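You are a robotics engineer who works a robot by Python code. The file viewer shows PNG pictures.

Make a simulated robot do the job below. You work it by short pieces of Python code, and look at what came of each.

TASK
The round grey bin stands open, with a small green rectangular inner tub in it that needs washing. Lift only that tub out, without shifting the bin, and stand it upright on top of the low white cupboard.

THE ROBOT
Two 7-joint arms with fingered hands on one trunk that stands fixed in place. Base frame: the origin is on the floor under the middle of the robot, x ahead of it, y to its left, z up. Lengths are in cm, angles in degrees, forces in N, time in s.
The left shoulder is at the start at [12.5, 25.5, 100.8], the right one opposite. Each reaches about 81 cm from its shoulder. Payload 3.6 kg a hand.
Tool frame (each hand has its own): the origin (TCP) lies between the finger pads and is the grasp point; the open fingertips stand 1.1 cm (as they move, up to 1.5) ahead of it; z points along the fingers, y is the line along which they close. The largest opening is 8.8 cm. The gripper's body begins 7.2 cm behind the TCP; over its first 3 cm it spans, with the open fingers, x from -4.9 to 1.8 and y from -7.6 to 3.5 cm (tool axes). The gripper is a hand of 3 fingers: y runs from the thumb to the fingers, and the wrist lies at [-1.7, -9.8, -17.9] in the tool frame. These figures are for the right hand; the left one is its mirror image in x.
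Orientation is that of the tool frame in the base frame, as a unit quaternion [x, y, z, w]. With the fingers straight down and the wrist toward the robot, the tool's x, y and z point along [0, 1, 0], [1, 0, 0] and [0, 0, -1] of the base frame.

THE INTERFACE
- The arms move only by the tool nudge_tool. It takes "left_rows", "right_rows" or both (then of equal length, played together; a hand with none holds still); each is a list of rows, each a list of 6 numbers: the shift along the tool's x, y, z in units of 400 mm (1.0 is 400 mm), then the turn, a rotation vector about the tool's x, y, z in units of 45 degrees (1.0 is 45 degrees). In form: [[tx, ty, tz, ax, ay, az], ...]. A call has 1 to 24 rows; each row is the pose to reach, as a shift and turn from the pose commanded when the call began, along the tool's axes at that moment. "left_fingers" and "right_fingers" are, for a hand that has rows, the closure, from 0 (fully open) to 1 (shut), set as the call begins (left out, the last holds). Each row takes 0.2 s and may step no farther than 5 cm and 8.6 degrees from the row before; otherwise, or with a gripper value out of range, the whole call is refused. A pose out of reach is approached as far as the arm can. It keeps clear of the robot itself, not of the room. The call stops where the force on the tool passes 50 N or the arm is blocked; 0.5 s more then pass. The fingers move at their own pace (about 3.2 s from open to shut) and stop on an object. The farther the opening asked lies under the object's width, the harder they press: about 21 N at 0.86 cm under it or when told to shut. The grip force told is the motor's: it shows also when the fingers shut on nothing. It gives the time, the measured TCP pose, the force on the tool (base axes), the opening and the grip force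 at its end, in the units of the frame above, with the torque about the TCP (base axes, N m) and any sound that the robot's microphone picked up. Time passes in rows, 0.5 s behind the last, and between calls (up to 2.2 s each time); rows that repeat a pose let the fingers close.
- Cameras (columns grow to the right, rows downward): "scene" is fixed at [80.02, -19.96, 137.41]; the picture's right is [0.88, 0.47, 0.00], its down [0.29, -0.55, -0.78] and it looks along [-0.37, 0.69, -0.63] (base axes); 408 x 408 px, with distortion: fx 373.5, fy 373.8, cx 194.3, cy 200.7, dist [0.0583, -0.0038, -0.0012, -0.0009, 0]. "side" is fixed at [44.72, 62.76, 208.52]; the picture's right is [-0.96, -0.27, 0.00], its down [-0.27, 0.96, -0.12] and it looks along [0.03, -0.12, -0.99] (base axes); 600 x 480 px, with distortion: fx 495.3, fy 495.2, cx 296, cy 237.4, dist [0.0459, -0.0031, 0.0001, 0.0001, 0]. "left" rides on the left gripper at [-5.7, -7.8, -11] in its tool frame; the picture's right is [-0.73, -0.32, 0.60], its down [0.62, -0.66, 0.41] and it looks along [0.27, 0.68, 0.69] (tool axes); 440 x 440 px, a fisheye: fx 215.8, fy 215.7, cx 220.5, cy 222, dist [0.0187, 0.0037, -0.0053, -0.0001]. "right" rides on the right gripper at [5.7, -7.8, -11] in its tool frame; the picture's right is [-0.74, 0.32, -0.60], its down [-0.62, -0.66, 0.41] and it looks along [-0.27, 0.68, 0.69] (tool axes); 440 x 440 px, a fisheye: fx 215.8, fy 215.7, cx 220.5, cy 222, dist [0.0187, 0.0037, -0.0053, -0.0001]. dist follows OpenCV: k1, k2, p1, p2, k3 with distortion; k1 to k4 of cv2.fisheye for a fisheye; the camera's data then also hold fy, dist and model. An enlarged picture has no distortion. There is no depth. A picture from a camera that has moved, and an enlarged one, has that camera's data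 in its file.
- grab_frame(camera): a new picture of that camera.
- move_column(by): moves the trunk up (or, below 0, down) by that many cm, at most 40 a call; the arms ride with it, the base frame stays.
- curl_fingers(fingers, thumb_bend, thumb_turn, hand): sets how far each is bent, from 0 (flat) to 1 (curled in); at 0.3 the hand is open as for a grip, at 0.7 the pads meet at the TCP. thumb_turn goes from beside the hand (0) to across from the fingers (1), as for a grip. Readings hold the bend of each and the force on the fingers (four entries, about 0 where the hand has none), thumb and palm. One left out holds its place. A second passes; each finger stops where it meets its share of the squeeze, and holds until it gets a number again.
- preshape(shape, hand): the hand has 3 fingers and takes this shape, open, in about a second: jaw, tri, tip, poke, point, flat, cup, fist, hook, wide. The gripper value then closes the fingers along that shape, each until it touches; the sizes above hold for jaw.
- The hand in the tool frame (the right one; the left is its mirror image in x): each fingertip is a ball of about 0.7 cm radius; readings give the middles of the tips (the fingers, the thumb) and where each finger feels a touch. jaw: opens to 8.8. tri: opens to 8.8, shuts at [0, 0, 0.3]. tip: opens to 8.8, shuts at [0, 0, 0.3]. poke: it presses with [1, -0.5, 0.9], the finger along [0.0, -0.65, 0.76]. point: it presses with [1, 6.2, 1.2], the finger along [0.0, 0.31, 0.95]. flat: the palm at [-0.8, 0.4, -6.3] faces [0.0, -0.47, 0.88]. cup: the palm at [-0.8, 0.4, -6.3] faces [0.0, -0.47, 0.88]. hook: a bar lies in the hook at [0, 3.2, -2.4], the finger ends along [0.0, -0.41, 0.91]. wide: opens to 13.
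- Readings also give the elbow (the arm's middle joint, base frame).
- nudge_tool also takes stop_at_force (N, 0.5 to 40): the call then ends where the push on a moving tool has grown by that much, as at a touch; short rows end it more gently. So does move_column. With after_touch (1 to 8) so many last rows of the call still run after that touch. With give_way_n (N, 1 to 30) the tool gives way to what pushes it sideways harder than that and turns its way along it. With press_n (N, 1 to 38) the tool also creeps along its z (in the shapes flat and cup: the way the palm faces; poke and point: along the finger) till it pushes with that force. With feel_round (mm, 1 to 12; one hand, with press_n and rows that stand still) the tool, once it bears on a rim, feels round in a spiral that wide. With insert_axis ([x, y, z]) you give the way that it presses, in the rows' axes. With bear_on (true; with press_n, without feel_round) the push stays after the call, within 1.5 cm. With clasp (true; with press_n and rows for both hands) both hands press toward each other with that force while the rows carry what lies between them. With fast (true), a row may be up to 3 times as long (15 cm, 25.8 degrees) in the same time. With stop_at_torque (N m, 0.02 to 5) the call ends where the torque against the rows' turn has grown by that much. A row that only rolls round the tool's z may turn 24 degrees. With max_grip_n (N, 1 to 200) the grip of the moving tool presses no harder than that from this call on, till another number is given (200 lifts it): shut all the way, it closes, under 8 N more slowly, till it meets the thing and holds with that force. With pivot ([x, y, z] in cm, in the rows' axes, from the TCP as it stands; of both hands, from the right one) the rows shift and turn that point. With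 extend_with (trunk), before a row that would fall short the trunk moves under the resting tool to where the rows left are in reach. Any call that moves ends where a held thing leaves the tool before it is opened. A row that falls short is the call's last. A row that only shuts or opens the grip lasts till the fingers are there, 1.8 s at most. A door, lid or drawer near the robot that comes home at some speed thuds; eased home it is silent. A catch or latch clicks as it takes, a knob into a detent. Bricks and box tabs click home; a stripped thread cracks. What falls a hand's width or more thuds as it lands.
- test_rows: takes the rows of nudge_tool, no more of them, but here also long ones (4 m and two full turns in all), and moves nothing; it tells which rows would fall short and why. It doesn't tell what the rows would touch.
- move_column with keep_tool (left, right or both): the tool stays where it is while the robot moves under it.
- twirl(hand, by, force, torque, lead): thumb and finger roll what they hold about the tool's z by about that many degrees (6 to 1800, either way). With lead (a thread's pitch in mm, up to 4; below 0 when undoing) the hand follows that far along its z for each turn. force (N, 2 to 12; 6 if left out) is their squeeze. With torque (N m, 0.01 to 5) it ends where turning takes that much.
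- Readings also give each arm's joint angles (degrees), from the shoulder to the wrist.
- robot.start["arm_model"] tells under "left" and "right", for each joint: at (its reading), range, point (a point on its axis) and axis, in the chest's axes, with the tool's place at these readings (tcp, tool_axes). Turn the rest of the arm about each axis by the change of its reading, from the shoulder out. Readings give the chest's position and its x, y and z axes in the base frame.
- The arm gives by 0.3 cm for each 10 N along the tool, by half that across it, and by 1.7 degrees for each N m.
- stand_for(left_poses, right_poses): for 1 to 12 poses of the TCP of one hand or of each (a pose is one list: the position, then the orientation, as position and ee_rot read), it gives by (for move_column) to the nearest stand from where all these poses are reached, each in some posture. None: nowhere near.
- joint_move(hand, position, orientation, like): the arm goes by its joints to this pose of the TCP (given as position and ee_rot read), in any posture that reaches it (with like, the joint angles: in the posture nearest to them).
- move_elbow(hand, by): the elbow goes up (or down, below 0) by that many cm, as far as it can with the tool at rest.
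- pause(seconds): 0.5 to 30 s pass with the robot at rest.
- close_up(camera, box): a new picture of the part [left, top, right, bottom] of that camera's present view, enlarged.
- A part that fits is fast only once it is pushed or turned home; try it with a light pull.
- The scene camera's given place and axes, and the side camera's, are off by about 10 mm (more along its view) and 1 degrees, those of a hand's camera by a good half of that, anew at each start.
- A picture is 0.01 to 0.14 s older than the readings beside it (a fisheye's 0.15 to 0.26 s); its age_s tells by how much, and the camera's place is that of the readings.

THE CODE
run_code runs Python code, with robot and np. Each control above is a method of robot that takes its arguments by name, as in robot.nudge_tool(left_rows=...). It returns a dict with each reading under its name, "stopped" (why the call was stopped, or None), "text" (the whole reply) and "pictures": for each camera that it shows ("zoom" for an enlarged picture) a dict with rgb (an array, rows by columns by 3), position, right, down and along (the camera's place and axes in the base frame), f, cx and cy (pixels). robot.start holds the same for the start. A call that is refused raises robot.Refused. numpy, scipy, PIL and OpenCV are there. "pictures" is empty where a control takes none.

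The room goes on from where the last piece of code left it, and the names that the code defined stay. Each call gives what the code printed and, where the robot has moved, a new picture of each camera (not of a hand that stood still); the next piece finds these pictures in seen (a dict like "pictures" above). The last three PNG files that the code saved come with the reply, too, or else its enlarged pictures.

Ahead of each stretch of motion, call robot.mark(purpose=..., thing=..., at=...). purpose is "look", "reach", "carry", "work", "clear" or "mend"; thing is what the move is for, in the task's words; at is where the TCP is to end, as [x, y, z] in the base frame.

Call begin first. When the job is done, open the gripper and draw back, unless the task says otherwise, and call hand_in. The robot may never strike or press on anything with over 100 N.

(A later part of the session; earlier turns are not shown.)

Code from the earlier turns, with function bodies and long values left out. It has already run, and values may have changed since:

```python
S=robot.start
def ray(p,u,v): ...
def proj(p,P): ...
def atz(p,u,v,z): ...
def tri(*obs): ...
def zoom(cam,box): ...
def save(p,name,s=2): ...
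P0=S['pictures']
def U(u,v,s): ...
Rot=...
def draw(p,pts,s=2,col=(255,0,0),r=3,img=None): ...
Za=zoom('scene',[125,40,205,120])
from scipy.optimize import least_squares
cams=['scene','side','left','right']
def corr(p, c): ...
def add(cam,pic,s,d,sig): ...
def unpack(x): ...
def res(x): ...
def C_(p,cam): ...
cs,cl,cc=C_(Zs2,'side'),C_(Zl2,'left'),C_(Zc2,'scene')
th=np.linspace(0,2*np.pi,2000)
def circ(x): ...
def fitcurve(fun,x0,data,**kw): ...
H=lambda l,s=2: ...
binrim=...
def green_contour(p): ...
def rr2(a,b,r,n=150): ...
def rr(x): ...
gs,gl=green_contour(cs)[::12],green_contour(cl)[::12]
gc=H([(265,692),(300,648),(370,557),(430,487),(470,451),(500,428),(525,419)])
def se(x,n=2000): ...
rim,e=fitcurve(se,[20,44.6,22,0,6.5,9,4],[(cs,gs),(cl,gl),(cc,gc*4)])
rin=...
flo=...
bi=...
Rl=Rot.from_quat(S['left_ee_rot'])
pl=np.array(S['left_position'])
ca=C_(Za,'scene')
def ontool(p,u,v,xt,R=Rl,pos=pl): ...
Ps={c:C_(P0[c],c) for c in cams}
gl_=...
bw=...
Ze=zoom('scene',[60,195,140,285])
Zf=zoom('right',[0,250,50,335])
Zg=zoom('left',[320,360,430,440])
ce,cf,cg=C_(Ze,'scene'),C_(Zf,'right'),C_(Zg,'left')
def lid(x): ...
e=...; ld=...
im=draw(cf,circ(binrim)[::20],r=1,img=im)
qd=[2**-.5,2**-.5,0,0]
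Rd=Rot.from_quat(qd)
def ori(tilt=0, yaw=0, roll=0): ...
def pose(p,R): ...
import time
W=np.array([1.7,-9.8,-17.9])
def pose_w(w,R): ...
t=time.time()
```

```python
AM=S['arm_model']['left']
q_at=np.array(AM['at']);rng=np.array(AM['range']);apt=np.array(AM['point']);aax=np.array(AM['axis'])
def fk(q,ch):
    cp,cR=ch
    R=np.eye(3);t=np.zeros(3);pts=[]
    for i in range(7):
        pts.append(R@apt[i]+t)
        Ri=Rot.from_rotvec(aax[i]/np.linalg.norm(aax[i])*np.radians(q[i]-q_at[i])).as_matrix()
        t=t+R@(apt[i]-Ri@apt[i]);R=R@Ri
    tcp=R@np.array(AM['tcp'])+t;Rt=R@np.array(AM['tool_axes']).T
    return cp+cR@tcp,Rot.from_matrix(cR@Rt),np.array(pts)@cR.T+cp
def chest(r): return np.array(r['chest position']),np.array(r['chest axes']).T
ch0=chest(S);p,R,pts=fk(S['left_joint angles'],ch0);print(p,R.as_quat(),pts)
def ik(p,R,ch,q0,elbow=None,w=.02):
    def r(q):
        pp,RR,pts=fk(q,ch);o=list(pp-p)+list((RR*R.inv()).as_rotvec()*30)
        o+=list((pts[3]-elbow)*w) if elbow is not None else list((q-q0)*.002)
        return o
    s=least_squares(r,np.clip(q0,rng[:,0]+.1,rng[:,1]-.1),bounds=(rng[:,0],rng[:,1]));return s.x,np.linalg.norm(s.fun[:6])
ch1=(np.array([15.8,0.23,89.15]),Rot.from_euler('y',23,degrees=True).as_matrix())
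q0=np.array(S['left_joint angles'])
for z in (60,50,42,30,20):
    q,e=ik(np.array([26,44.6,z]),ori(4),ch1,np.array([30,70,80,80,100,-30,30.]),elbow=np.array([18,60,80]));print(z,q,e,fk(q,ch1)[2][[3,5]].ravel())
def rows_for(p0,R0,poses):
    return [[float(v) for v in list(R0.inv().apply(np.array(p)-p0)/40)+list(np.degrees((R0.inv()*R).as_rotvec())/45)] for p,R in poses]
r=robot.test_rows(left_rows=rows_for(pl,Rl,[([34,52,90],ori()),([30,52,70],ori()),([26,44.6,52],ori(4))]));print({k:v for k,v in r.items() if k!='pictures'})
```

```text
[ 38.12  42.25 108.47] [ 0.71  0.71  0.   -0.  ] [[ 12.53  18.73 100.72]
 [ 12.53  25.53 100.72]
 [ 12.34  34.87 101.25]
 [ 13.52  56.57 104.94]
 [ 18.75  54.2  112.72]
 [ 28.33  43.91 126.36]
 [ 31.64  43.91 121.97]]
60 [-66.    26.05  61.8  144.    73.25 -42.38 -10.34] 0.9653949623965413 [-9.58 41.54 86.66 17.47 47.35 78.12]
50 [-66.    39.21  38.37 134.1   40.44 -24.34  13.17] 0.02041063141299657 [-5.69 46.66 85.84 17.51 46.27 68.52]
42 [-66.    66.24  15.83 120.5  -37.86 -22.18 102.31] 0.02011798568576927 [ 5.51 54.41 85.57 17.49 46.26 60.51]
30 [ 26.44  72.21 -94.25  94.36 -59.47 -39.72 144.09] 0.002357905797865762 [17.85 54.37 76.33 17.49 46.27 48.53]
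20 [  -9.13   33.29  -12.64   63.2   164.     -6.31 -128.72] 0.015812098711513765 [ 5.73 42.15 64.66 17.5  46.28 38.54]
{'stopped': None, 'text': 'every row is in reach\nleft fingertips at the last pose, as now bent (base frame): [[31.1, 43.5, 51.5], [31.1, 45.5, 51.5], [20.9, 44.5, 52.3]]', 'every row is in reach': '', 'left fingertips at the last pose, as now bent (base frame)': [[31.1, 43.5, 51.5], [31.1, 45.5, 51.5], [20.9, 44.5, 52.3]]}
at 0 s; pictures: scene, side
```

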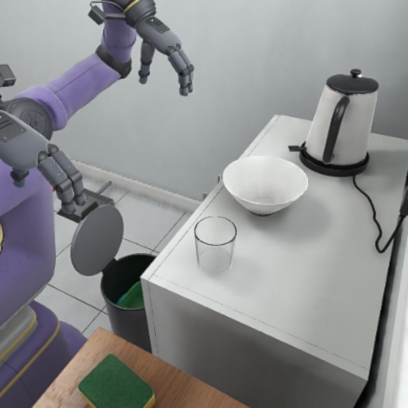

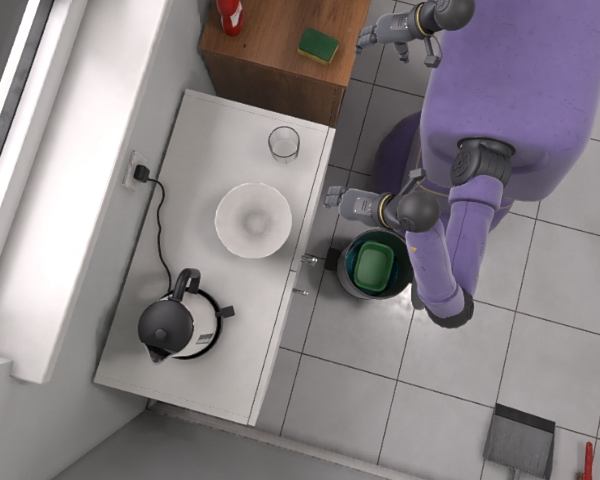

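```python
ax_n=aax/np.linalg.norm(aax,axis=1)[:,None]
def rv(a,t): return Rot.from_rotvec(a*t).as_matrix()
def sp1(a,p,q):
    p=p-a*(a@p);q=q-a*(a@q);return np.arctan2(a@np.cross(p,q),p@q)
def sp2(a1,a2,p,q):
    d=a1@a2;al=(d*(a2@p)-a1@q)/(d*d-1);be=(d*(a1@q)-a2@p)/(d*d-1);cr=np.cross(a1,a2)
    g2=(p@p-al*al-be*be-2*al*be*d)/(cr@cr);g=np.sqrt(max(g2,0));o=[]
    for s in (1,-1):
        z=al*a1+be*a2+s*g*cr;o.append((sp1(a1,z,q),sp1(a2,p,z)))
    return o
def sph(a,M):
    o=[]
    for t1,t2 in sp2(a[0],a[1],a[2],M@a[2]):
        M3=(rv(a[0],t1)@rv(a[1],t2)).T@M;v=a[1];o.append((t1,t2,sp1(a[2],v,M3@v)))
    return o
Sh,El,Wr=apt[1],apt[3],apt[5];L1=np.linalg.norm(El-Sh);L2=np.linalg.norm(Wr-El);T0=np.array(AM['tool_axes']).T
Wt=T0.T@(Wr-np.array(AM['tcp']))
def frame(a,b):
    a=a/np.linalg.norm(a);b=b-a*(a@b);b/=np.linalg.norm(b);return np.stack([a,b,np.cross(a,b)],1)
def wrap(q): return (q+180)%360-180
def aik(p,R,ch,edir):
    cp,cR=ch;Rt=cR.T@R.as_matrix();w=cR.T@(np.array(p)-cp)+Rt@Wt;d=np.linalg.norm(w-Sh)
    if d>L1+L2-.01: return [],None
    n=(w-Sh)/d;e=cR.T@np.array(edir,float);e-=n*(n@e);e/=np.linalg.norm(e)
    a=(L1**2-L2**2+d*d)/(2*d);E=Sh+a*n+np.sqrt(max(L1**2-a*a,0))*e
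    bend=lambda d:np.arccos((d*d-L1**2-L2**2)/(2*L1*L2))
    t4=bend(d)-bend(np.linalg.norm(Wr-Sh));R4=rv(ax_n[3],t4);w0=El+R4@(Wr-El)
    M=frame(E-Sh,w-Sh)@frame(El-Sh,w0-Sh).T;o=[]
    for s in sph(ax_n[:3],M):
        for t in sph(ax_n[4:],(M@R4).T@Rt@T0.T):
            q=wrap(q_at+np.degrees(np.r_[s,t4,t]))
            if np.all(q>=rng[:,0]) and np.all(q<=rng[:,1]): o.append(q)
    return o,cp+cR@E
print(Wt,aik(pl,Rl,ch0,np.array(S['left_elbow'])-[12.5,25.5,100.8]))
np.set_printoptions(precision=0)
for p,R in [([26,44.6,20],ori(4)),([26,44.6,42],ori(4)),([32,54,58],ori(0)),([38,56,72],ori(0)),([42,54,86],ori(0)),([50,46,98],ori(0)),([78,29,84],ori(4))]:
    print(p)
    sh=ch1[0]+ch1[1]@Sh;w=np.array(p)+R.apply(Wt);n=(w-sh)/np.linalg.norm(w-sh);F=frame(n,np.array([0,0,1.]))
    for sw in range(-120,121,30):
        o,E=aik(p,R,ch1,F[:,1]*np.cos(np.radians(sw))+F[:,2]*np.sin(np.radians(sw)))
        if o: print('  ',sw,E,*o)
np.set_printoptions(precision=2)
```

```text
[  1.67  -9.78 -17.89] ([array([  30.68,   93.59,   40.91,  119.07,  102.45, -104.6 ,   32.58]), array([  30.68,   93.59,   40.91,  119.07,  -77.54,  104.6 , -147.42])], array([ 13.69,  56.55, 105.  ]))
[26, 44.6, 20]
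   -120 [ 6. 30. 60.] [ -3.   6.  36.  63.  74. -35. -87.] [  -3.    6.   36.   63. -106.   35.   93.]
   -90 [ 4. 37. 62.] [ -9.  20.  11.  63.  96. -19. -83.] [ -9.  20.  11.  63. -84.  19.  96.]
   -60 [ 6. 43. 65.] [ -9.  34. -15.  63.  -1.   6.  38.]
   -30 [11. 47. 67.] [  2.  47. -48.  63. -97. -18. 158.] [  2.  47. -48.  63.  83.  18. -22.]
   0 [18. 49. 67.] [ 23.  53. -91.  63. -74. -35. 161.] [ 23.  53. -91.  63. 106.  35. -19.]
   30 [24. 47. 67.] [  45.   47. -134.   63.  -56.  -49.  172.] [  45.   47. -134.   63.  124.   49.   -8.]
   120 [29. 30. 60.] [  49.    5.  143.   63.   -0.  -72. -143.]
[26, 44.6, 42]
   -120 [-4. 27. 66.] [-24.  -0.  45. 121.  54. -60. -45.] [ -24.   -0.   45.  121. -126.   60.  135.]
   -90 [-7. 37. 73.] [-39.  19.  31. 121.  54. -38. -25.] [ -39.   19.   31.  121. -126.   38.  155.]
   -60 [-4. 47. 80.] [-52.  42.  21. 121.  28. -19.  19.] [ -52.   42.   21.  121. -152.   19. -162.]
   -30 [ 5. 54. 86.] [-66.  66.  16. 121. -37. -22. 101.] [-66.  66.  16. 121. 143.  22. -79.]
   0 [18. 57. 87.] [ 14.  93. -81. 121. -55. -42. 137.] [ 14.  93. -81. 121. 125.  42. -43.]
   120 [39. 27. 66.] [  69.   -1.  134.  121.  -10. -110. -138.]
[32, 54, 58]
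   -120 [-2. 41. 70.] [-26.  25.  63. 125.  72. -72. -26.] [ -26.   25.   63.  125. -108.   72.  154.]
   -90 [-5. 47. 81.] [-53.  38.  61. 125.  80. -45. -18.] [ -53.   38.   61.  125. -100.   45.  162.] [ 127.  142. -119.  125.   80.  -45.  -18.] [ 127.  142. -119.  125. -100.   45.  162.]
   -60 [-1. 51. 93.] [  96.  131. -112.  125.   88.  -18.  -13.] [  96.  131. -112.  125.  -92.   18.  167.]
   -30 [  9.  53. 102.] [ 55. 125. -95. 125.  88.   9.  -1.]
   0 [ 22.  52. 105.] [ 10. 127. -74. 125.  97.  37.   2.]
   30 [ 34.  49. 102.] [ 154.   43.  117.  125.  -75.  -64. -171.] [154.  43. 117. 125. 105.  64.   9.] [ -26.  137.  -63.  125.  -75.  -64. -171.] [-26. 137. -63. 125. 105.  64.   9.]
   60 [42. 44. 93.] [ 126.   31.  119.  125.  -65.  -89. -161.] [126.  31. 119. 125. 115.  89.  19.]
   90 [45. 39. 81.] [ 101.   20.  114.  125.  -49. -112. -146.] [101.  20. 114. 125. 131. 112.  34.]
[38, 56, 72]
   -120 [ 3. 51. 77.] [-29.  49.  79. 123.  84. -81.  -8.] [ 151.  131. -101.  123.   84.  -81.   -8.]
   -90 [-0. 52. 89.] [111. 129. -87. 123.  97. -54.  -8.]
   -60 [  3.  50. 102.] [ 73. 134. -74. 123. 119. -28. -20.] [ 73. 134. -74. 123. -60.  28. 159.]
   -30 [ 11.  47. 111.] [  40.  142.  -68.  123. -161.  -17.  -91.] [ 40. 142. -68. 123.  19.  17.  89.]
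   30 [ 35.  39. 111.] [ 166.   20.  106.  123.  -92.  -64. -140.] [166.  20. 106. 123.  88.  64.  40.]
   60 [ 44.  36. 102.] [ 140.   15.   98.  123.  -79.  -91. -138.] [140.  15.  98. 123. 101.  91.  42.]
[42, 54, 86]
   -120 [ 9. 56. 86.] [-45.  69. 106. 116.  96. -90.   6.] [135. 111. -74. 116.  96. -90.   6.]
   -90 [ 4. 53. 97.] [ 87. 124. -48. 116. 112. -65.  -1.]
   -60 [  5.  47. 108.] [ 61. 141. -45. 116. 138. -43. -19.] [ 61. 141. -45. 116. -42.  43. 161.]
   60 [ 42.  29. 108.] [ 150.    0.   84.  116.  -93.  -95. -116.] [150.   0.  84. 116.  87.  95.  64.]
[50, 46, 98]
   -120 [22. 56. 95.] [  -7.   99.   79.  103.   96. -100.   23.] [  -7.   99.   79.  103.  -84.  100. -157.]
   -90 [ 15.  53. 103.] [ 44. 117.   9. 103. 114. -77.  16.] [  44.  117.    9.  103.  -66.   77. -164.]
   -60 [ 12.  46. 112.] [ 44. 140. -10. 103. 138. -57.   1.]
   60 [ 38.  19. 112.] [ 161.  -17.   88.  103. -102.  -93.  -86.] [161. -17.  88. 103.  78.  93.  94.]
[78, 29, 84]
   -120 [45. 40. 90.] [111.  31. -56.  63.  58. -88.  23.] [ 111.   31.  -56.   63. -122.   88. -157.]
   -90 [43. 41. 96.] [129.  36. -92.  63.  83. -73.  29.] [ 129.   36.  -92.   63.  -97.   73. -151.] [-51. 144.  88.  63.  83. -73.  29.] [ -51.  144.   88.   63.  -97.   73. -151.]
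   -60 [ 42.  39. 102.] [ 145.   31. -127.   63.  109.  -57.   27.] [ 145.   31. -127.   63.  -71.   57. -153.]
   60 [ 44.  17. 102.] [ 143.  -21.  121.   63. -103.  -61.  -39.] [143. -21. 121.  63.  77.  61. 141.]
   120 [47. 17. 90.] [112. -20.  56.  63. -53. -91. -33.] [112. -20.  56.  63. 127.  91. 147.]
at 0 s; pictures: none, as the robot has not moved
```

```python
from scipy.interpolate import CubicSpline, PchipInterpolator
from scipy.spatial.transform import Slerp
def path(ps,Rs,n,ease=True):
    ps=np.array(ps,float);d=np.r_[0,np.cumsum(np.linalg.norm(np.diff(ps,axis=0),axis=1)+1e-3)];d/=d[-1]
    sp=PchipInterpolator(d,ps);sl=Slerp(d,Rot.concatenate(Rs));t=np.arange(1,n+1)/n
    if ease: t=.35*t+.65*(3*t**2-2*t**3)
    t=np.clip(t,0,1)
    return [(sp(a),sl(a)) for a in t]
def sim(q,poses,ch,k=0):
    q=np.array(q,float);out=[]
    for p,R in poses:
        for it in range(12):
            pp,RR,pts=fk(q,ch);e=np.r_[p-pp,(R*RR.inv()).as_rotvec()*30];J=np.zeros((6,7))
            for i in range(7):
                dq=q.copy();dq[i]+=.01;p2,R2,_=fk(dq,ch);J[:,i]=np.r_[p2-pp,(R2*RR.inv()).as_rotvec()*30]/.01
            Ji=J.T@np.linalg.inv(J@J.T+1e-4*np.eye(6));d=Ji@e*.5+k*(np.eye(7)-Ji@J)@(rng.mean(1)-q)
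            q=np.clip(q+d,rng[:,0],rng[:,1])
        out.append((q.copy(),pts[3],np.linalg.norm(e)))
    return out
pa=path([pl,[35,50,93],[32,50,78],[28,46.5,63],[26,44.6,52]],[Rl,ori(1),ori(3),ori(5),ori(7)],20)
np.set_printoptions(precision=0)
for k in (0,.02):
    for (p,R),(q,E,e) in list(zip(pa,sim(q0,pa,ch0,k)))[1::2]: print(k,p,q,E,round(e,2))
np.set_printoptions(precision=2)
print(robot.test_rows(left_rows=rows_for(pl,Rl,pa))['text'])
```

```text
0 [ 38.  44. 106.] [  36.   84.   39.  121.   97. -112.   30.] [ 15.  57. 100.] 0.0
0 [ 37.  47. 101.] [  26.   72.   51.  124.   89. -115.   22.] [16. 56. 94.] 2.31
0 [36. 50. 96.] [  10.   62.   64.  127.   83. -115.   13.] [13. 54. 88.] 0.97
0 [34. 50. 89.] [   3.   48.   66.  133.   76. -114.    4.] [ 9. 51. 82.] 0.0
0 [33. 50. 81.] [  -4.   34.   64.  135.   66. -107.   -8.] [ 5. 45. 77.] 0.0
0 [31. 49. 73.] [-10.  22.  60. 134.  58. -98. -19.] [ 1. 39. 75.] 0.0
0 [29. 47. 66.] [-15.  11.  55. 133.  51. -89. -28.] [-2. 34. 74.] 0.0
0 [27. 46. 60.] [-17.   4.  50. 127.  46. -79. -35.] [-3. 30. 74.] 0.0
0 [26. 45. 55.] [-17.   0.  47. 121.  43. -72. -41.] [-3. 28. 74.] 0.0
0 [26. 45. 52.] [-17.  -1.  45. 116.  42. -68. -44.] [-3. 27. 73.] 0.0
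0.02 [ 38.  44. 106.] [  45.   82.   31.  121.   96. -114.   30.] [ 16.  57. 100.] 0.0
0.02 [ 37.  47. 101.] [  30.   71.   49.  124.   89. -115.   22.] [16. 56. 93.] 3.29
0.02 [36. 50. 96.] [  13.   61.   62.  127.   83. -115.   12.] [13. 54. 88.] 2.11
0.02 [34. 50. 89.] [   5.   48.   65.  133.   75. -115.    3.] [10. 50. 82.] 0.2
0.02 [33. 50. 81.] [  -5.   35.   64.  135.   67. -107.   -7.] [ 5. 45. 78.] 0.0
0.02 [31. 49. 73.] [-16.  25.  60. 134.  61. -92. -15.] [-1. 41. 77.] 0.0
0.02 [29. 47. 66.] [-27.  20.  50. 133.  55. -76. -18.] [-6. 38. 78.] 0.0
0.02 [27. 46. 60.] [-34.  21.  40. 127.  51. -60. -17.] [-8. 38. 81.] 0.0
0.02 [26. 45. 55.] [-38.  26.  30. 121.  46. -47. -12.] [-8. 40. 82.] 0.0
0.02 [26. 45. 52.] [-39.  32.  22. 116.  42. -38.  -5.] [-7. 43. 84.] 0.0
every row is in reach
left fingertips at the last pose, as now bent (base frame): [[31.1, 43.6, 51.2], [31.1, 45.6, 51.2], [21.0, 44.5, 52.6]]
at 0 s; pictures: scene, side
```

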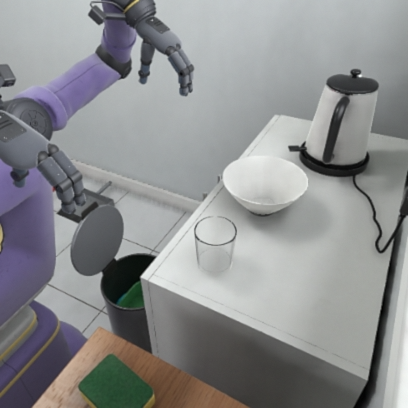

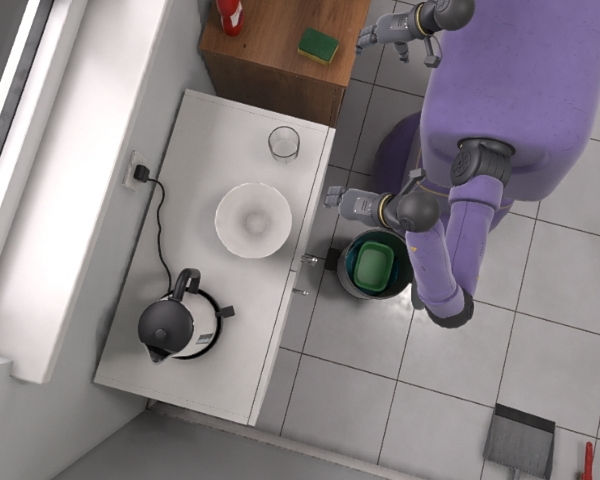

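```python
np.set_printoptions(precision=0)
def jpath(qa,qb,ch,n=10):
    for t in np.linspace(0,1,n+1):
        q=np.array(qa)*(1-t)+np.array(qb)*t;p,R,pts=fk(q,ch);print('  ',round(t,1),'tcp',p,'fing',p+R.apply([0,6,-2]),'wr',pts[5],'el',pts[3],'z',R.apply([0,0,100]),'y',R.apply([0,100,0]))
tg,E=aik([25,44.6,52],ori(7),ch0,[0.05,1,0]);print(tg,E)
tg=[q for q in tg if q[4]>0][0]
print('direct');jpath(q0,tg,ch0)
print('from 81');jpath([-5,35,64,135,67,-107,-7],tg,ch0)
print('from 66');jpath([-20,15,53,133,53,-82,-23],tg,ch0)
np.set_printoptions(precision=2)
```

```text
[] [14. 57. 98.]
Traceback (most recent call last):
  File "code14", line 7, in <module>
    tg=[q for q in tg if q[4]>0][0]
       ~~~~~~~~~~~~~~~~~~~~~~~~~^^^
IndexError: list index out of range
at 0 s; pictures: none, as the robot has not moved
```

```python
np.set_printoptions(precision=0)
for z in (52,48,44,40):
    for ex in (-.3,-.15,0,.1,.25):
        print(z,ex,*aik([25,44.6,z],ori(7),ch0,[ex,1,0]))
tg,E=aik([25,44.6,46],ori(7),ch0,[0.0,1,0]);print(tg,E)
tg=[q for q in tg if q[4]>0][0]
print('direct');jpath(q0,tg,ch0)
print('from 81');jpath([-5,35,64,135,67,-107,-7],tg,ch0)
print('from 66');jpath([-20,15,53,133,53,-82,-23],tg,ch0)
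np.set_printoptions(precision=2)
```

```text
52 -0.3 [array([-57.,  74.,   4., 116., -22., -24.,  95.]), array([-57.,  74.,   4., 116., 158.,  24., -85.])] [ 5. 56. 96.]
52 -0.15 [array([-58.,  82.,  -1., 116., -33., -28., 111.]), array([-58.,  82.,  -1., 116., 147.,  28., -69.])] [ 9. 56. 97.]
52 0 [array([ 26.,  90., -91., 116., -40., -33., 125.]), array([ 26.,  90., -91., 116., 140.,  33., -55.])] [13. 57. 98.]
52 0.1 [] [16. 57. 98.]
52 0.25 [] [20. 56. 98.]
48 -0.3 [array([-35.,  73., -20., 108., -29., -24., 101.]), array([-35.,  73., -20., 108., 151.,  24., -79.])] [ 6. 55. 92.]
48 -0.15 [array([-20.,  79., -40., 108., -37., -28., 115.]), array([-20.,  79., -40., 108., 143.,  28., -65.]), array([160., 101., 140., 108., -37., -28., 115.]), array([160., 101., 140., 108., 143.,  28., -65.])] [10. 56. 93.]
48 0 [array([ 24.,  83., -90., 108., -43., -33., 128.]), array([ 24.,  83., -90., 108., 137.,  33., -52.])] [14. 56. 94.]
48 0.1 [array([  59.,   81., -128.,  108.,  -45.,  -37.,  135.]), array([  59.,   81., -128.,  108.,  135.,   37.,  -45.])] [16. 56. 94.]
48 0.25 [] [20. 55. 94.]
44 -0.3 [array([-18.,  69., -38.,  99., -36., -22., 108.]), array([-18.,  69., -38.,  99., 144.,  22., -72.]), array([162., 111., 142.,  99., -36., -22., 108.]), array([162., 111., 142.,  99., 144.,  22., -72.])] [ 7. 54. 89.]
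44 -0.15 [array([ -2.,  74., -59.,  99., -43., -27., 121.]), array([ -2.,  74., -59.,  99., 137.,  27., -59.])] [10. 55. 90.]
44 0 [array([ 23.,  76., -90.,  99., -46., -32., 132.]), array([ 23.,  76., -90.,  99., 134.,  32., -48.])] [14. 55. 90.]
44 0.1 [array([  42.,   75., -112.,   99.,  -47.,  -36.,  138.]), array([  42.,   75., -112.,   99.,  133.,   36.,  -42.])] [16. 55. 91.]
44 0.25 [array([  61.,   71., -137.,   99.,  -48.,  -41.,  146.]), array([  61.,   71., -137.,   99.,  132.,   41.,  -34.])] [20. 54. 91.]
40 -0.3 [array([ -6.,  64., -50.,  89., -45., -21., 116.]), array([ -6.,  64., -50.,  89., 135.,  21., -64.])] [ 8. 53. 86.]
40 -0.15 [array([  6.,  67., -68.,  89., -49., -25., 128.]), array([  6.,  67., -68.,  89., 131.,  25., -52.])] [11. 53. 86.]
40 0 [array([ 23.,  69., -90.,  89., -51., -31., 137.]), array([ 23.,  69., -90.,  89., 129.,  31., -43.])] [14. 54. 87.]
40 0.1 [array([  34.,   68., -105.,   89.,  -51.,  -34.,  142.]), array([  34.,   68., -105.,   89.,  129.,   34.,  -38.])] [16. 53. 87.]
40 0.25 [array([  49.,   65., -126.,   89.,  -51.,  -39.,  149.]), array([  49.,   65., -126.,   89.,  129.,   39.,  -31.])] [19. 53. 87.]
[array([ 24.,  79., -90., 104., -44., -33., 129.]), array([ 24.,  79., -90., 104., 136.,  33., -51.])] [14. 56. 92.]
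direct
   0.0 tcp [ 38.  42. 108.] fing [ 44.  42. 110.] wr [ 28.  44. 126.] el [ 14.  57. 105.] z [   0.    0. -100.] y [100.  -0.   0.]
   0.1 tcp [ 42.  40. 104.] fing [ 48.  39. 105.] wr [ 34.  45. 122.] el [ 14.  57. 104.] z [ -6. -11. -99.] y [ 98. -19.  -4.]
   0.2 tcp [46. 38. 98.] fing [ 52.  36. 100.] wr [ 39.  46. 115.] el [ 15.  57. 102.] z [-10. -23. -97.] y [ 95. -33.  -2.]
   0.3 tcp [48. 36. 92.] fing [54. 34. 94.] wr [ 42.  47. 108.] el [ 15.  57. 101.] z [-12. -35. -93.] y [ 92. -39.   3.]
   0.4 tcp [50. 35. 86.] fing [55. 33. 88.] wr [ 43.  48. 100.] el [ 16.  57. 100.] z [-11. -45. -89.] y [ 92. -39.   8.]
   0.5 tcp [50. 34. 79.] fing [56. 33. 82.] wr [43. 48. 92.] el [16. 57. 98.] z [ -8. -52. -85.] y [ 94. -33.  12.]
   0.6 tcp [49. 34. 72.] fing [55. 34. 74.] wr [41. 48. 85.] el [16. 56. 97.] z [ -3. -54. -84.] y [ 96. -25.  13.]
   0.7 tcp [46. 36. 64.] fing [52. 36. 66.] wr [37. 47. 78.] el [15. 56. 95.] z [  1. -49. -87.] y [ 98. -16.  10.]
   0.8 tcp [41. 38. 57.] fing [47. 38. 59.] wr [31. 47. 72.] el [15. 56. 94.] z [  2. -38. -92.] y [100.  -8.   5.]
   0.9 tcp [34. 41. 50.] fing [40. 41. 52.] wr [25. 47. 68.] el [14. 56. 93.] z [ -3. -22. -98.] y [100.  -2.  -3.]
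   1.0 tcp [25. 45. 46.] fing [31. 45. 47.] wr [17. 46. 65.] el [14. 56. 92.] z [-12.  -0. -99.] y [ 99.  -0. -12.]
from 81
   0.0 tcp [33. 50. 81.] fing [39. 50. 82.] wr [24. 52. 99.] el [ 5. 46. 78.] z [  -6.   -0. -100.] y [100.  -0.  -6.]
   0.1 tcp [39. 44. 80.] fing [45. 42. 82.] wr [30. 50. 97.] el [ 7. 47. 79.] z [   5.   -8. -100.] y [ 95. -31.   8.]
   0.2 tcp [43. 37. 79.] fing [48. 34. 82.] wr [34. 47. 94.] el [ 9. 48. 79.] z [ 11. -22. -97.] y [ 84. -51.  21.]
   0.3 tcp [45. 30. 77.] fing [50. 27. 81.] wr [38. 44. 90.] el [11. 49. 80.] z [ 10. -38. -92.] y [ 74. -60.  32.]
   0.4 tcp [46. 25. 75.] fing [50. 22. 79.] wr [39. 41. 86.] el [12. 50. 82.] z [  6. -51. -86.] y [ 69. -60.  40.]
   0.5 tcp [45. 21. 72.] fing [50. 19. 76.] wr [39. 38. 81.] el [13. 51. 83.] z [  2. -59. -81.] y [ 72. -55.  42.]
   0.6 tcp [44. 20. 67.] fing [49. 19. 71.] wr [37. 37. 76.] el [14. 52. 84.] z [ -0. -62. -78.] y [ 79. -48.  38.]
   0.7 tcp [42. 22. 61.] fing [47. 21. 64.] wr [34. 37. 72.] el [14. 53. 86.] z [ -0. -59. -81.] y [ 88. -39.  28.]
   0.8 tcp [38. 27. 55.] fing [44. 26. 57.] wr [30. 39. 68.] el [14. 54. 88.] z [ -0. -48. -88.] y [ 95. -27.  15.]
   0.9 tcp [33. 34. 49.] fing [39. 34. 51.] wr [24. 42. 66.] el [14. 55. 90.] z [ -4. -28. -96.] y [ 99. -14.   0.]
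   1.0 tcp [25. 45. 46.] fing [31. 45. 47.] wr [17. 46. 65.] el [14. 56. 92.] z [-12.  -0. -99.] y [ 99.  -0. -12.]
from 66
   0.0 tcp [29. 48. 67.] fing [35. 48. 68.] wr [21. 49. 85.] el [-3. 36. 76.] z [  -6.    2. -100.] y [100.   1.  -6.]
   0.1 tcp [38. 41. 67.] fing [43. 39. 70.] wr [26. 47. 83.] el [-0. 39. 75.] z [ 13. -11. -99.] y [ 96. -24.  15.]
   0.2 tcp [43. 33. 68.] fing [47. 31. 72.] wr [31. 43. 81.] el [ 3. 41. 75.] z [ 23. -28. -93.] y [ 86. -40.  33.]
   0.3 tcp [45. 26. 69.] fing [49. 24. 73.] wr [34. 39. 79.] el [ 5. 44. 76.] z [ 24. -45. -86.] y [ 76. -46.  45.]
   0.4 tcp [45. 20. 68.] fing [48. 19. 73.] wr [35. 36. 77.] el [ 8. 46. 77.] z [ 20. -57. -80.] y [ 72. -47.  51.]
   0.5 tcp [43. 17. 66.] fing [48. 16. 71.] wr [35. 34. 74.] el [10. 48. 79.] z [ 14. -63. -76.] y [ 74. -45.  51.]
   0.6 tcp [42. 16. 62.] fing [46. 15. 67.] wr [33. 33. 71.] el [12. 50. 81.] z [  9. -64. -76.] y [ 80. -41.  44.]
   0.7 tcp [39. 19. 58.] fing [44. 18. 61.] wr [30. 34. 68.] el [13. 51. 83.] z [  5. -59. -81.] y [ 88. -36.  32.]
   0.8 tcp [36. 24. 52.] fing [41. 24. 55.] wr [27. 37. 66.] el [14. 53. 86.] z [  1. -46. -89.] y [ 95. -28.  16.]
   0.9 tcp [31. 33. 48.] fing [37. 33. 50.] wr [22. 41. 65.] el [14. 54. 89.] z [ -4. -26. -96.] y [ 99. -16.   0.]
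   1.0 tcp [25. 45. 46.] fing [31. 45. 47.] wr [17. 46. 65.] el [14. 56. 92.] z [-12.  -0. -99.] y [ 99.  -0. -12.]
at 0 s; pictures: none, as the robot has not moved
```

```python
cmd=[pl.copy(),Rl]
def show(r):
    global last;last=r
    R=Rot.from_quat(r['left_ee_rot'])
    print('t',r['time_s'],'stopped',r['stopped'],'| pos',r['left_position'],'rpy',(R*Rd.inv()).as_euler('xyz',degrees=True))
    for k in ('left_force','left_ft_torque','left_width','left_grasp_force','left_finger forces','left_fingertips','left_joint angles','left_elbow','chest position','right_position','right_elbow'): print('  ',k,r.get(k))
    print('   extra',{k:v for k,v in r.items() if k not in S})
def go(poses,**kw):
    global cmd
    r=robot.nudge_tool(left_rows=rows_for(cmd[0],cmd[1],poses),**kw)
    cmd=[np.array(poses[-1][0],float),poses[-1][1]] if not r['stopped'] else [np.array(r['left_position']),Rot.from_quat(r['left_ee_rot'])]
    show(r);return r
def test(poses): return robot.test_rows(left_rows=rows_for(cmd[0],cmd[1],poses))['text']
lidpts=np.vstack([lid(np.r_[ld[:3],r_,ld[4]])[::25] for r_ in (4,8,10,12.3)]+[np.linspace([5.4,41,62.2],[5.4,48,62.2],8)])
def lidclear(E,Wp):
    d=np.array(E)-Wp;t=np.clip((lidpts-Wp)@d/(d@d),0,1);return np.linalg.norm(lidpts-Wp-np.outer(t,d),axis=1).min()
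def clear_now(r): return lidclear(r['left_elbow'],np.array(r['left_position'])+Rot.from_quat(r['left_ee_rot']).apply(Wt))
pa=path([pl,[36,50,93],[32.5,50,78],[28,46.5,64],[25.5,44.6,54]],[Rl,ori(-6),ori(-2),ori(4),ori(7)],20)
tt=test(pa);print(tt)
if tt.startswith('every row'):
    robot.mark(purpose='reach',thing='green tub',at=[25.5,44.6,54])
    r=go(pa,left_fingers=.43);print('forearm axis to lid',clear_now(r))
```

```text
every row is in reach
left fingertips at the last pose, as now bent (base frame): [[30.6, 43.6, 53.2], [30.6, 45.6, 53.2], [20.4, 44.5, 54.6]]
t 5.1 stopped None | pos [25.51, 44.6, 54.22] rpy [0.24 6.73 0.01]
   left_force [-0.1, -0.5, 0.7]
   left_ft_torque [0.01, -0.03, 0.01]
   left_width 4.96
   left_grasp_force 0.0
   left_finger forces [0.0, 0.0, 0.1, 0.0, 0.0, 0.0]
   left_fingertips [[-1.03, 3.15, 0.32], [1.05, 3.16, 0.3], [0.0, -3.34, 0.28]]
   left_joint angles [-31.0, 12.2, 35.8, 120.7, 46.3, -56.6, -27.4]
   left_elbow [-7.87, 33.61, 78.56]
   chest position [10.84, 0.14, 101.18]
   right_position [40.74, 7.45, 105.58]
   right_elbow [39.7, -20.99, 115.28]
   extra {"left joints allow a turn about the tool's z of": [210.0, -20.0]}
forearm axis to lid 13.283260670666134
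at 5 s; pictures: scene, left, side
```

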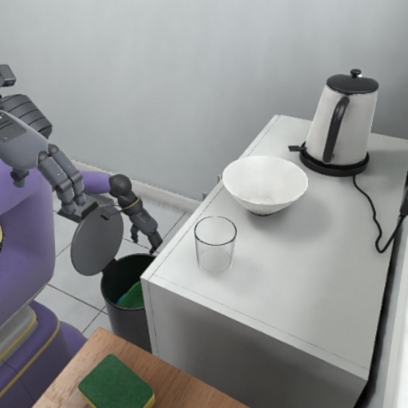

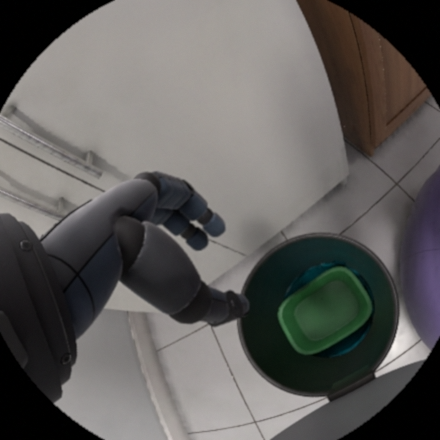

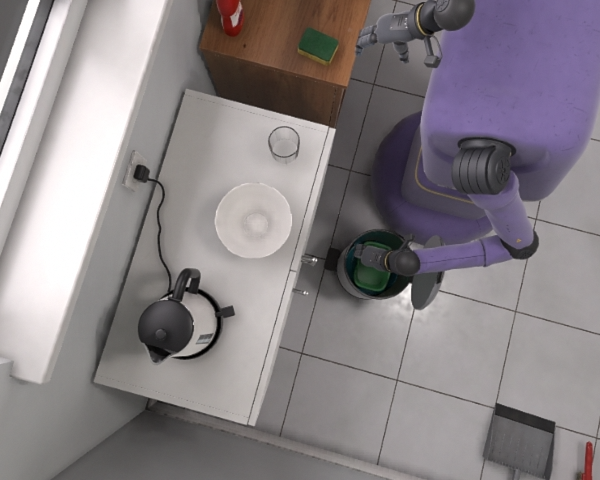

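```python
r1=last
Zh=C_(zoom('left',[270,255,385,365]),'left');Zi=C_(zoom('scene',[100,170,175,258]),'scene');Zj=C_(zoom('side',[335,215,455,311]),'side')
im=draw(Zh,se(rim)[::20],r=2);im=draw(Zh,se(flo)[::20],r=2,img=im);im=draw(Zh,circ(binrim)[::20],r=2,img=im);save(im,'a.png',1)
R1=Rot.from_quat(r1['left_ee_rot']);p1=np.array(r1['left_position']);t1=R1.apply(r1['left_fingertips']+[list(Wt),[-5.7,-7.8,-11]])+p1
save(draw(Zi,t1),'b.png',1);save(draw(Zj,t1),'c.png',1)
chA=chest(r1);np.set_printoptions(precision=0)
for ch,zs in ((chA,(54,47,40,33)),((np.array([15,.2,91.2]),Rot.from_euler('y',22,degrees=True).as_matrix()),(42,30,19.3))):
  for z in zs:
    p=[25.3,44.6,z];R=ori(7);print(p,ch[0])
    sh=ch[0]+ch[1]@Sh;w=np.array(p)+R.apply(Wt);n=(w-sh)/np.linalg.norm(w-sh);F=frame(n,np.array([0,0,1.]))
    for sw in (-100,-75,-60,-45,-30,-15):
        o,E=aik(p,R,ch,F[:,1]*np.cos(np.radians(sw))+F[:,2]*np.sin(np.radians(sw)))
        print('  ',sw,E,round(lidclear(E,w),1),*o[:1])
np.set_printoptions(precision=2)
```

```text
[25.3, 44.6, 54] [ 11.   0. 101.]
   -100 [-9. 40. 83.] 14.4 [-39.  25.  28. 120.  45. -45. -13.]
   -75 [-6. 48. 89.] 15.8 [-49.  44.  20. 120.  35. -31.  14.]
   -60 [-3. 52. 93.] 16.3 [-55.  56.  17. 120.  18. -25.  40.]
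   -45 [ 2. 55. 96.] 16.4 [-63.  68.  15. 120.  -6. -23.  74.]
   -30 [ 8. 56. 98.] 16.4
   -15 [ 14.  57. 100.] 16.4 [164.  86. 131. 120. -39. -34. 127.]
[25.3, 44.6, 47] [ 11.   0. 101.]
   -100 [-7. 39. 80.] 9.4 [-32.  24.  21. 106.  45. -37. -20.]
   -75 [-4. 47. 85.] 10.9 [-37.  42.   8. 106.  31. -24.  12.]
   -60 [-1. 51. 88.] 11.8 [-38.  54.  -1. 106.  10. -19.  44.]
   -45 [ 4. 54. 90.] 12.6 [-36.  65. -13. 106. -16. -20.  81.]
   -30 [ 9. 55. 92.] 12.9 [-21.  76. -37. 106. -35. -25. 110.]
   -15 [14. 56. 93.] 12.9 [  34.   81. -100.  106.  -43.  -33.  130.]
[25.3, 44.6, 40] [ 11.   0. 101.]
   -100 [-3. 38. 77.] 5.5 [-23.  23.  14.  89.  50. -28. -30.]
   -75 [-1. 45. 81.] 7.2 [-25.  40.  -3.  89.  34. -16.   6.]
   -60 [ 2. 49. 83.] 8.4 [-23.  50. -16.  89.   1. -12.  50.]
   -45 [ 5. 51. 85.] 9.7 [-16.  59. -33.  89. -32. -15.  95.]
   -30 [10. 53. 86.] 10.9 [  0.  66. -58.  89. -47. -22. 122.]
   -15 [15. 53. 87.] 11.8 [ 25.  69. -93.  89. -51. -31. 138.]
[25.3, 44.6, 33] [ 11.   0. 101.]
   -100 [ 1. 38. 74.] 3.8 [-12.  22.   8.  67.  69. -20. -52.]
   -75 [ 3. 43. 77.] 5.3 [-12.  35. -14.  67.  65.  -6. -28.]
   -60 [ 5. 46. 78.] 6.6 [ -8.  43. -29.  67. -45.  -3.  94.]
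   -45 [ 8. 48. 79.] 8.1 [ -1.  49. -47.  67. -70. -11. 133.]
   -30 [11. 49. 80.] 9.7 [ 10.  53. -68.  67. -69. -19. 144.]
   -15 [15. 49. 81.] 11.1 [ 23.  55. -91.  67. -65. -27. 153.]
[25.3, 44.6, 42] [15.  0. 91.]
   -100 [-7. 35. 72.] 3.9 [-34.  15.  32. 117.  51. -45. -29.]
   -75 [-6. 44. 78.] 6.2 [-44.  33.  22. 117.  43. -29.  -4.]
   -60 [-3. 48. 81.] 7.7 [-49.  45.  17. 117.  26. -21.  22.]
   -45 [ 1. 52. 84.] 9.3 [-54.  57.  12. 117.  -3. -19.  61.]
   -30 [ 6. 55. 86.] 10.7 [-59.  69.   8. 117. -31. -23.  97.]
   -15 [12. 56. 87.] 11.8 [-64.  81.   5. 117. -45. -31. 121.]
[25.3, 44.6, 30] [15.  0. 91.]
   -100 [-2. 35. 67.] 1.0 [-21.  15.  23.  90.  57. -32. -45.]
   -75 [-1. 42. 71.] 0.8 [-26.  32.   6.  90.  50. -17. -19.]
   -60 [ 1. 46. 73.] 2.6 [-26.  42.  -5.  90.  21. -10.  21.]
   -45 [ 4. 49. 74.] 4.8 [-23.  52. -18.  90. -31. -11.  84.]
   -30 [ 9. 52. 76.] 7.6 [-14.  61. -36.  90. -52. -19. 117.]
   -15 [13. 53. 77.] 10.2 [  3.  67. -63.  90. -57. -28. 133.]
[25.3, 44.6, 19.3] [15.  0. 91.]
   -100 [ 7. 35. 63.] 2.8 [ -3.  17.  15.  53.  92. -22. -88.]
   -75 [ 7. 40. 64.] 2.6 [  -4.   27.   -7.   53.  128.  -11. -102.]
   -60 [ 8. 42. 65.] 3.7 [ -2.  34. -22.  53.  -1.   8.  40.]
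   -45 [10. 44. 66.] 5.5 [  2.  39. -38.  53.  51.  11.   2.]
   -30 [12. 45. 67.] 7.7 [   8.   43.  -55.   53. -104.  -17.  169.]
   -15 [15. 46. 67.] 9.9 [ 16.  46. -75.  53. -88. -24. 167.]
at 5 s; pictures: a.png, b.png, c.png
```

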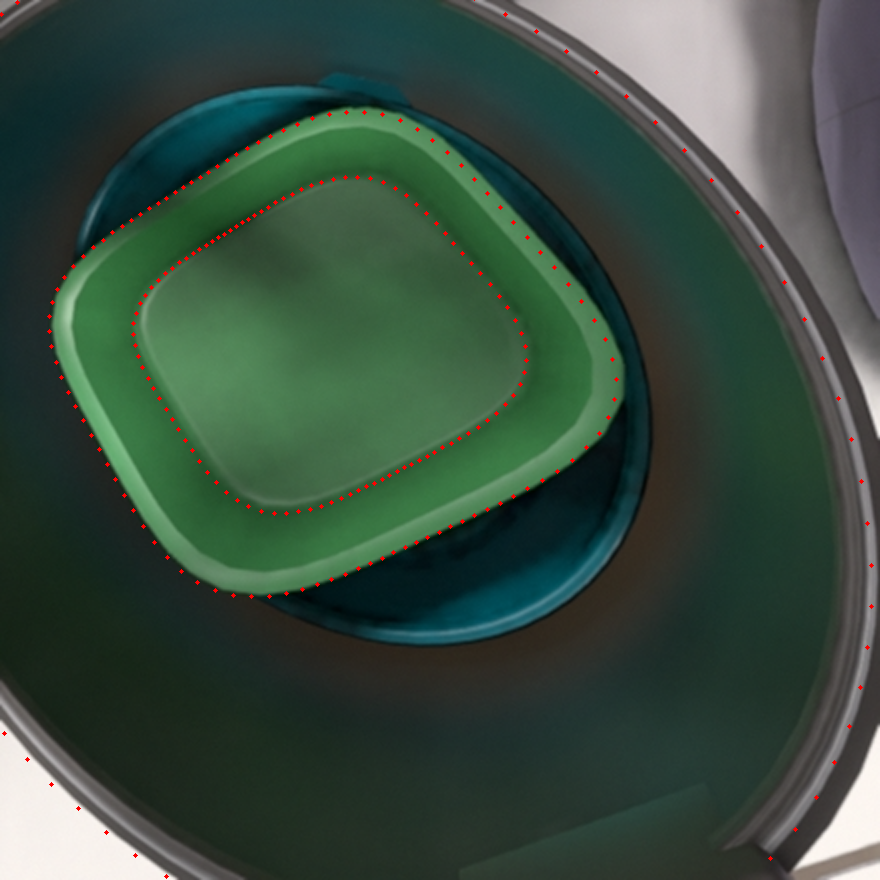

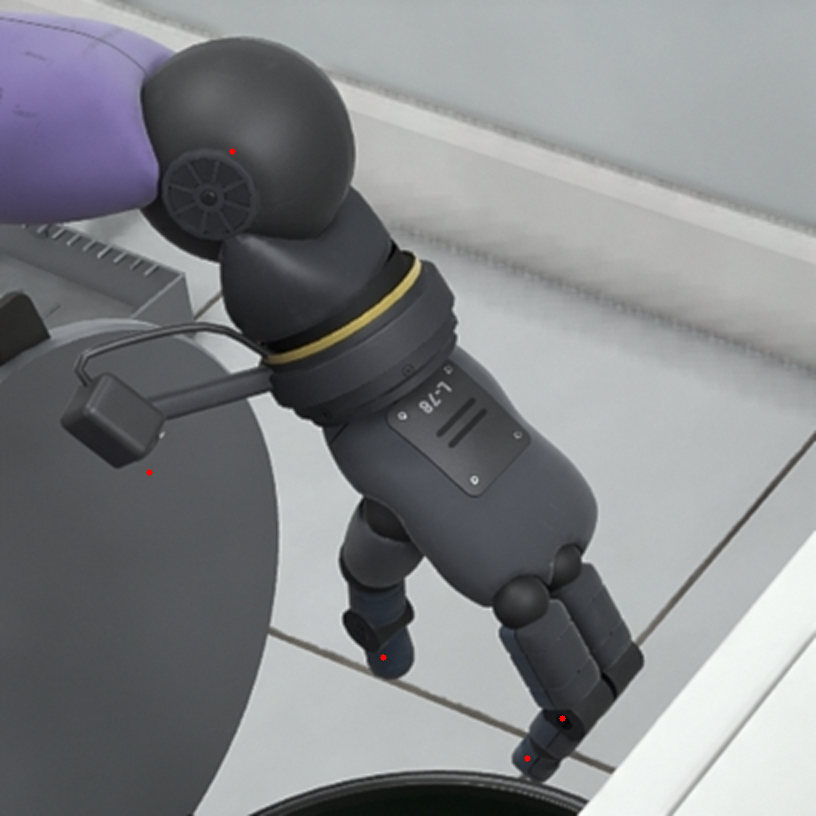

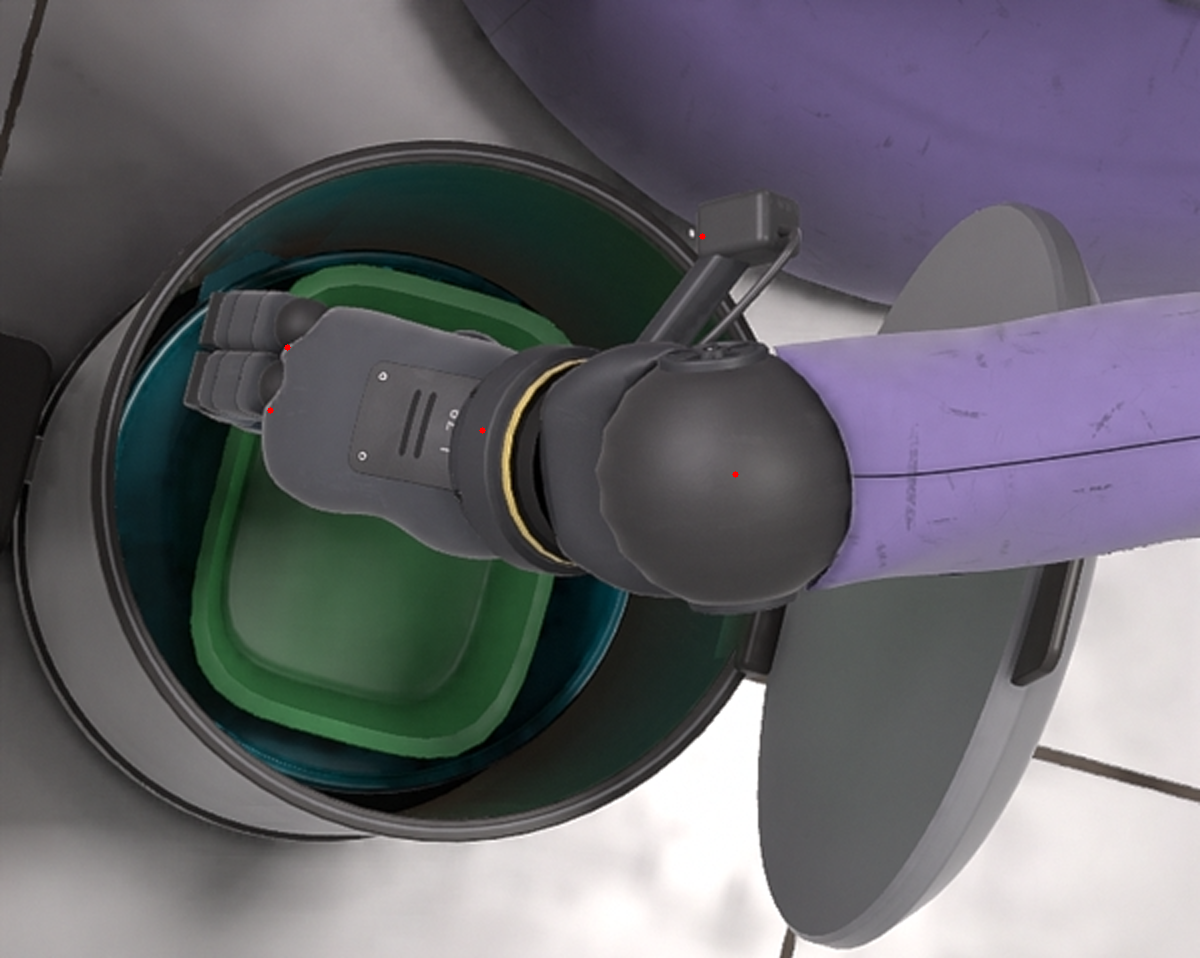

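```python
robot.mark(purpose='reach',thing='green tub',at=[24.5,44.5,45])
r=go(path([cmd[0],[24.5,44.5,45]],[cmd[1],ori(7)],5));print('clear',clear_now(r))
def swivel(r):
    ch=chest(r);sh=ch[0]+ch[1]@Sh;w=np.array(r['left_position'])+Rot.from_quat(r['left_ee_rot']).apply(Wt);F=frame(w-sh,np.array([0,0,1.]));e=np.array(r['left_elbow'])-sh
    return np.degrees(np.arctan2(e@F[:,2],e@F[:,1])),F
sw,F=swivel(r);print(sw)
pf,Rf,ptsf=fk(r['left_joint angles'],chest(r))
for s_ in (sw,-40,-30,-22,-15,0):
    o,E=aik(np.array(r['left_position']),Rot.from_quat(r['left_ee_rot']),chest(r),F[:,1]*np.cos(np.radians(s_))+F[:,2]*np.sin(np.radians(s_)));print(s_,E,o[:1])
```

```text
t 6.5 stopped None | pos [24.52, 44.56, 45.05] rpy [0.08 6.73 0.  ]
   left_force [0.4, 0.4, 0.0]
   left_ft_torque [-0.05, 0.02, -0.01]
   left_width 4.96
   left_grasp_force 0.0
   left_finger forces [0.1, 0.1, 0.1, 0.1, 0.0, 0.0]
   left_fingertips [[-1.03, 3.15, 0.32], [1.05, 3.16, 0.3], [0.0, -3.34, 0.28]]
   left_joint angles [-27.7, 14.2, 26.7, 102.4, 48.1, -41.1, -34.5]
   left_elbow [-6.22, 34.34, 77.64]
   chest position [10.93, 0.06, 101.3]
   right_position [40.73, 7.45, 105.58]
   right_elbow [39.7, -20.99, 115.28]
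   extra {"left joints allow a turn about the tool's z of": [260.0, -20.0]}
clear 7.377052961908675
-110.07121937428896
-110.07121937428896 [-6.   34.56 77.31] [array([-27.13,  14.76,  26.26, 101.21,  48.48, -40.73, -34.52])]
-40 [ 4.41 53.26 89.11] [array([-29.3 ,  65.34, -22.36, 101.21, -28.45, -19.5 ,  94.02])]
-30 [ 7.76 54.43 90.18] [array([-18.96,  71.77, -38.7 , 101.21, -39.16, -24.  , 111.99])]
-22 [10.61 54.98 90.83] [array([ -2.84,  75.71, -59.53, 101.21, -44.11, -28.27, 122.85])]
-15 [13.17 55.17 91.24] [array([ 18.55,  77.32, -85.03, 101.21, -46.65, -32.26, 130.66])]
0 [18.69 54.64 91.6 ] [array([  60.45,   73.17, -135.73,  101.21,  -48.51,  -41.16,  144.18])]
at 7 s; pictures: scene, left, side
```

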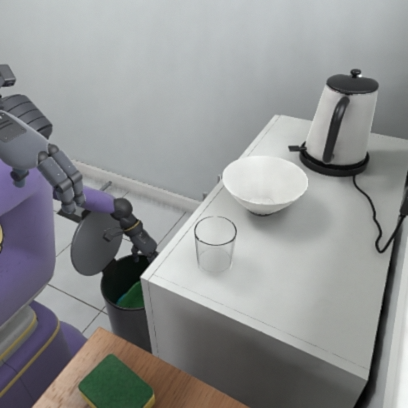

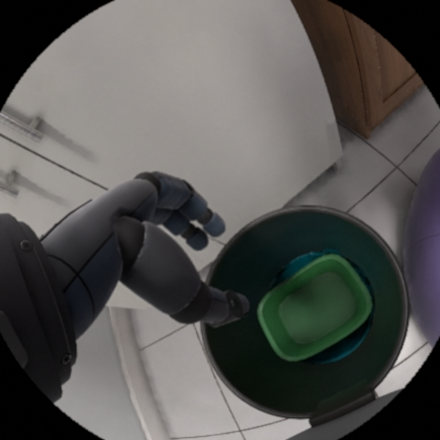

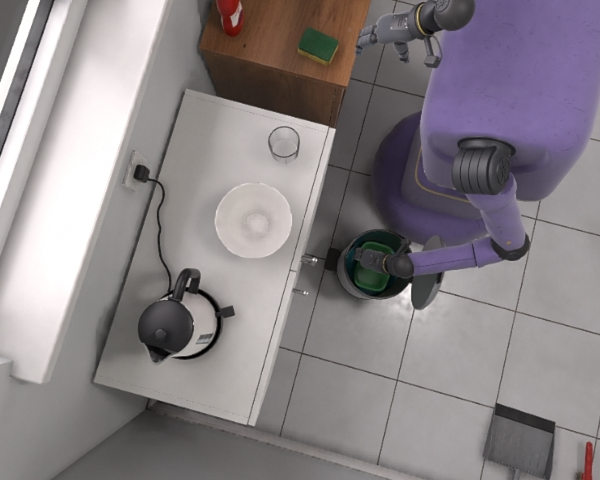

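```python
r2=last;Zk=zoom('left',[250,245,385,370])
r=robot.move_elbow(hand='left',by=13.6);show(r);print(swivel(r)[0],clear_now(r));print(r['text'][:300])
```

```text
t 9.0 stopped None | pos [24.57, 44.59, 45.07] rpy [0.16 6.81 0.01]
   left_force [0.4, 0.3, 0.1]
   left_ft_torque [0.0, -0.02, -0.01]
   left_width 4.96
   left_grasp_force 0.1
   left_finger forces [0.0, 0.0, 0.0, 0.1, 0.0, 0.1]
   left_fingertips [[-1.03, 3.15, 0.32], [1.05, 3.16, 0.3], [0.0, -3.34, 0.28]]
   left_joint angles [-33.8, 60.8, -14.2, 102.3, -18.5, -18.2, 79.0]
   left_elbow [2.46, 52.31, 88.37]
   chest position [11.0, 0.09, 101.29]
   right_position [40.77, 7.46, 105.56]
   right_elbow [39.7, -20.99, 115.28]
   extra {'left hand out of reach, approached as far as the arm can': 'row 1'}
-46.374967317390784 10.866891969930512
time_s: 9.0
left_position: [24.57, 44.59, 45.07]
left_ee_rot: [0.706, 0.706, -0.041, -0.043]
left_force: [0.4, 0.3, 0.1]
left_ft_torque: [0.0, -0.02, -0.01]
left_width: 4.96
left_grasp_force: 0.1
left_shape: jaw
left_bend: [0.47, 0.48, 1.0]
left_finger forces: [0.0, 0.0, 0.0, 0.1, 0.0, 0.1]
left_fin
at 9 s; pictures: scene, side, 124_zoom.png
```

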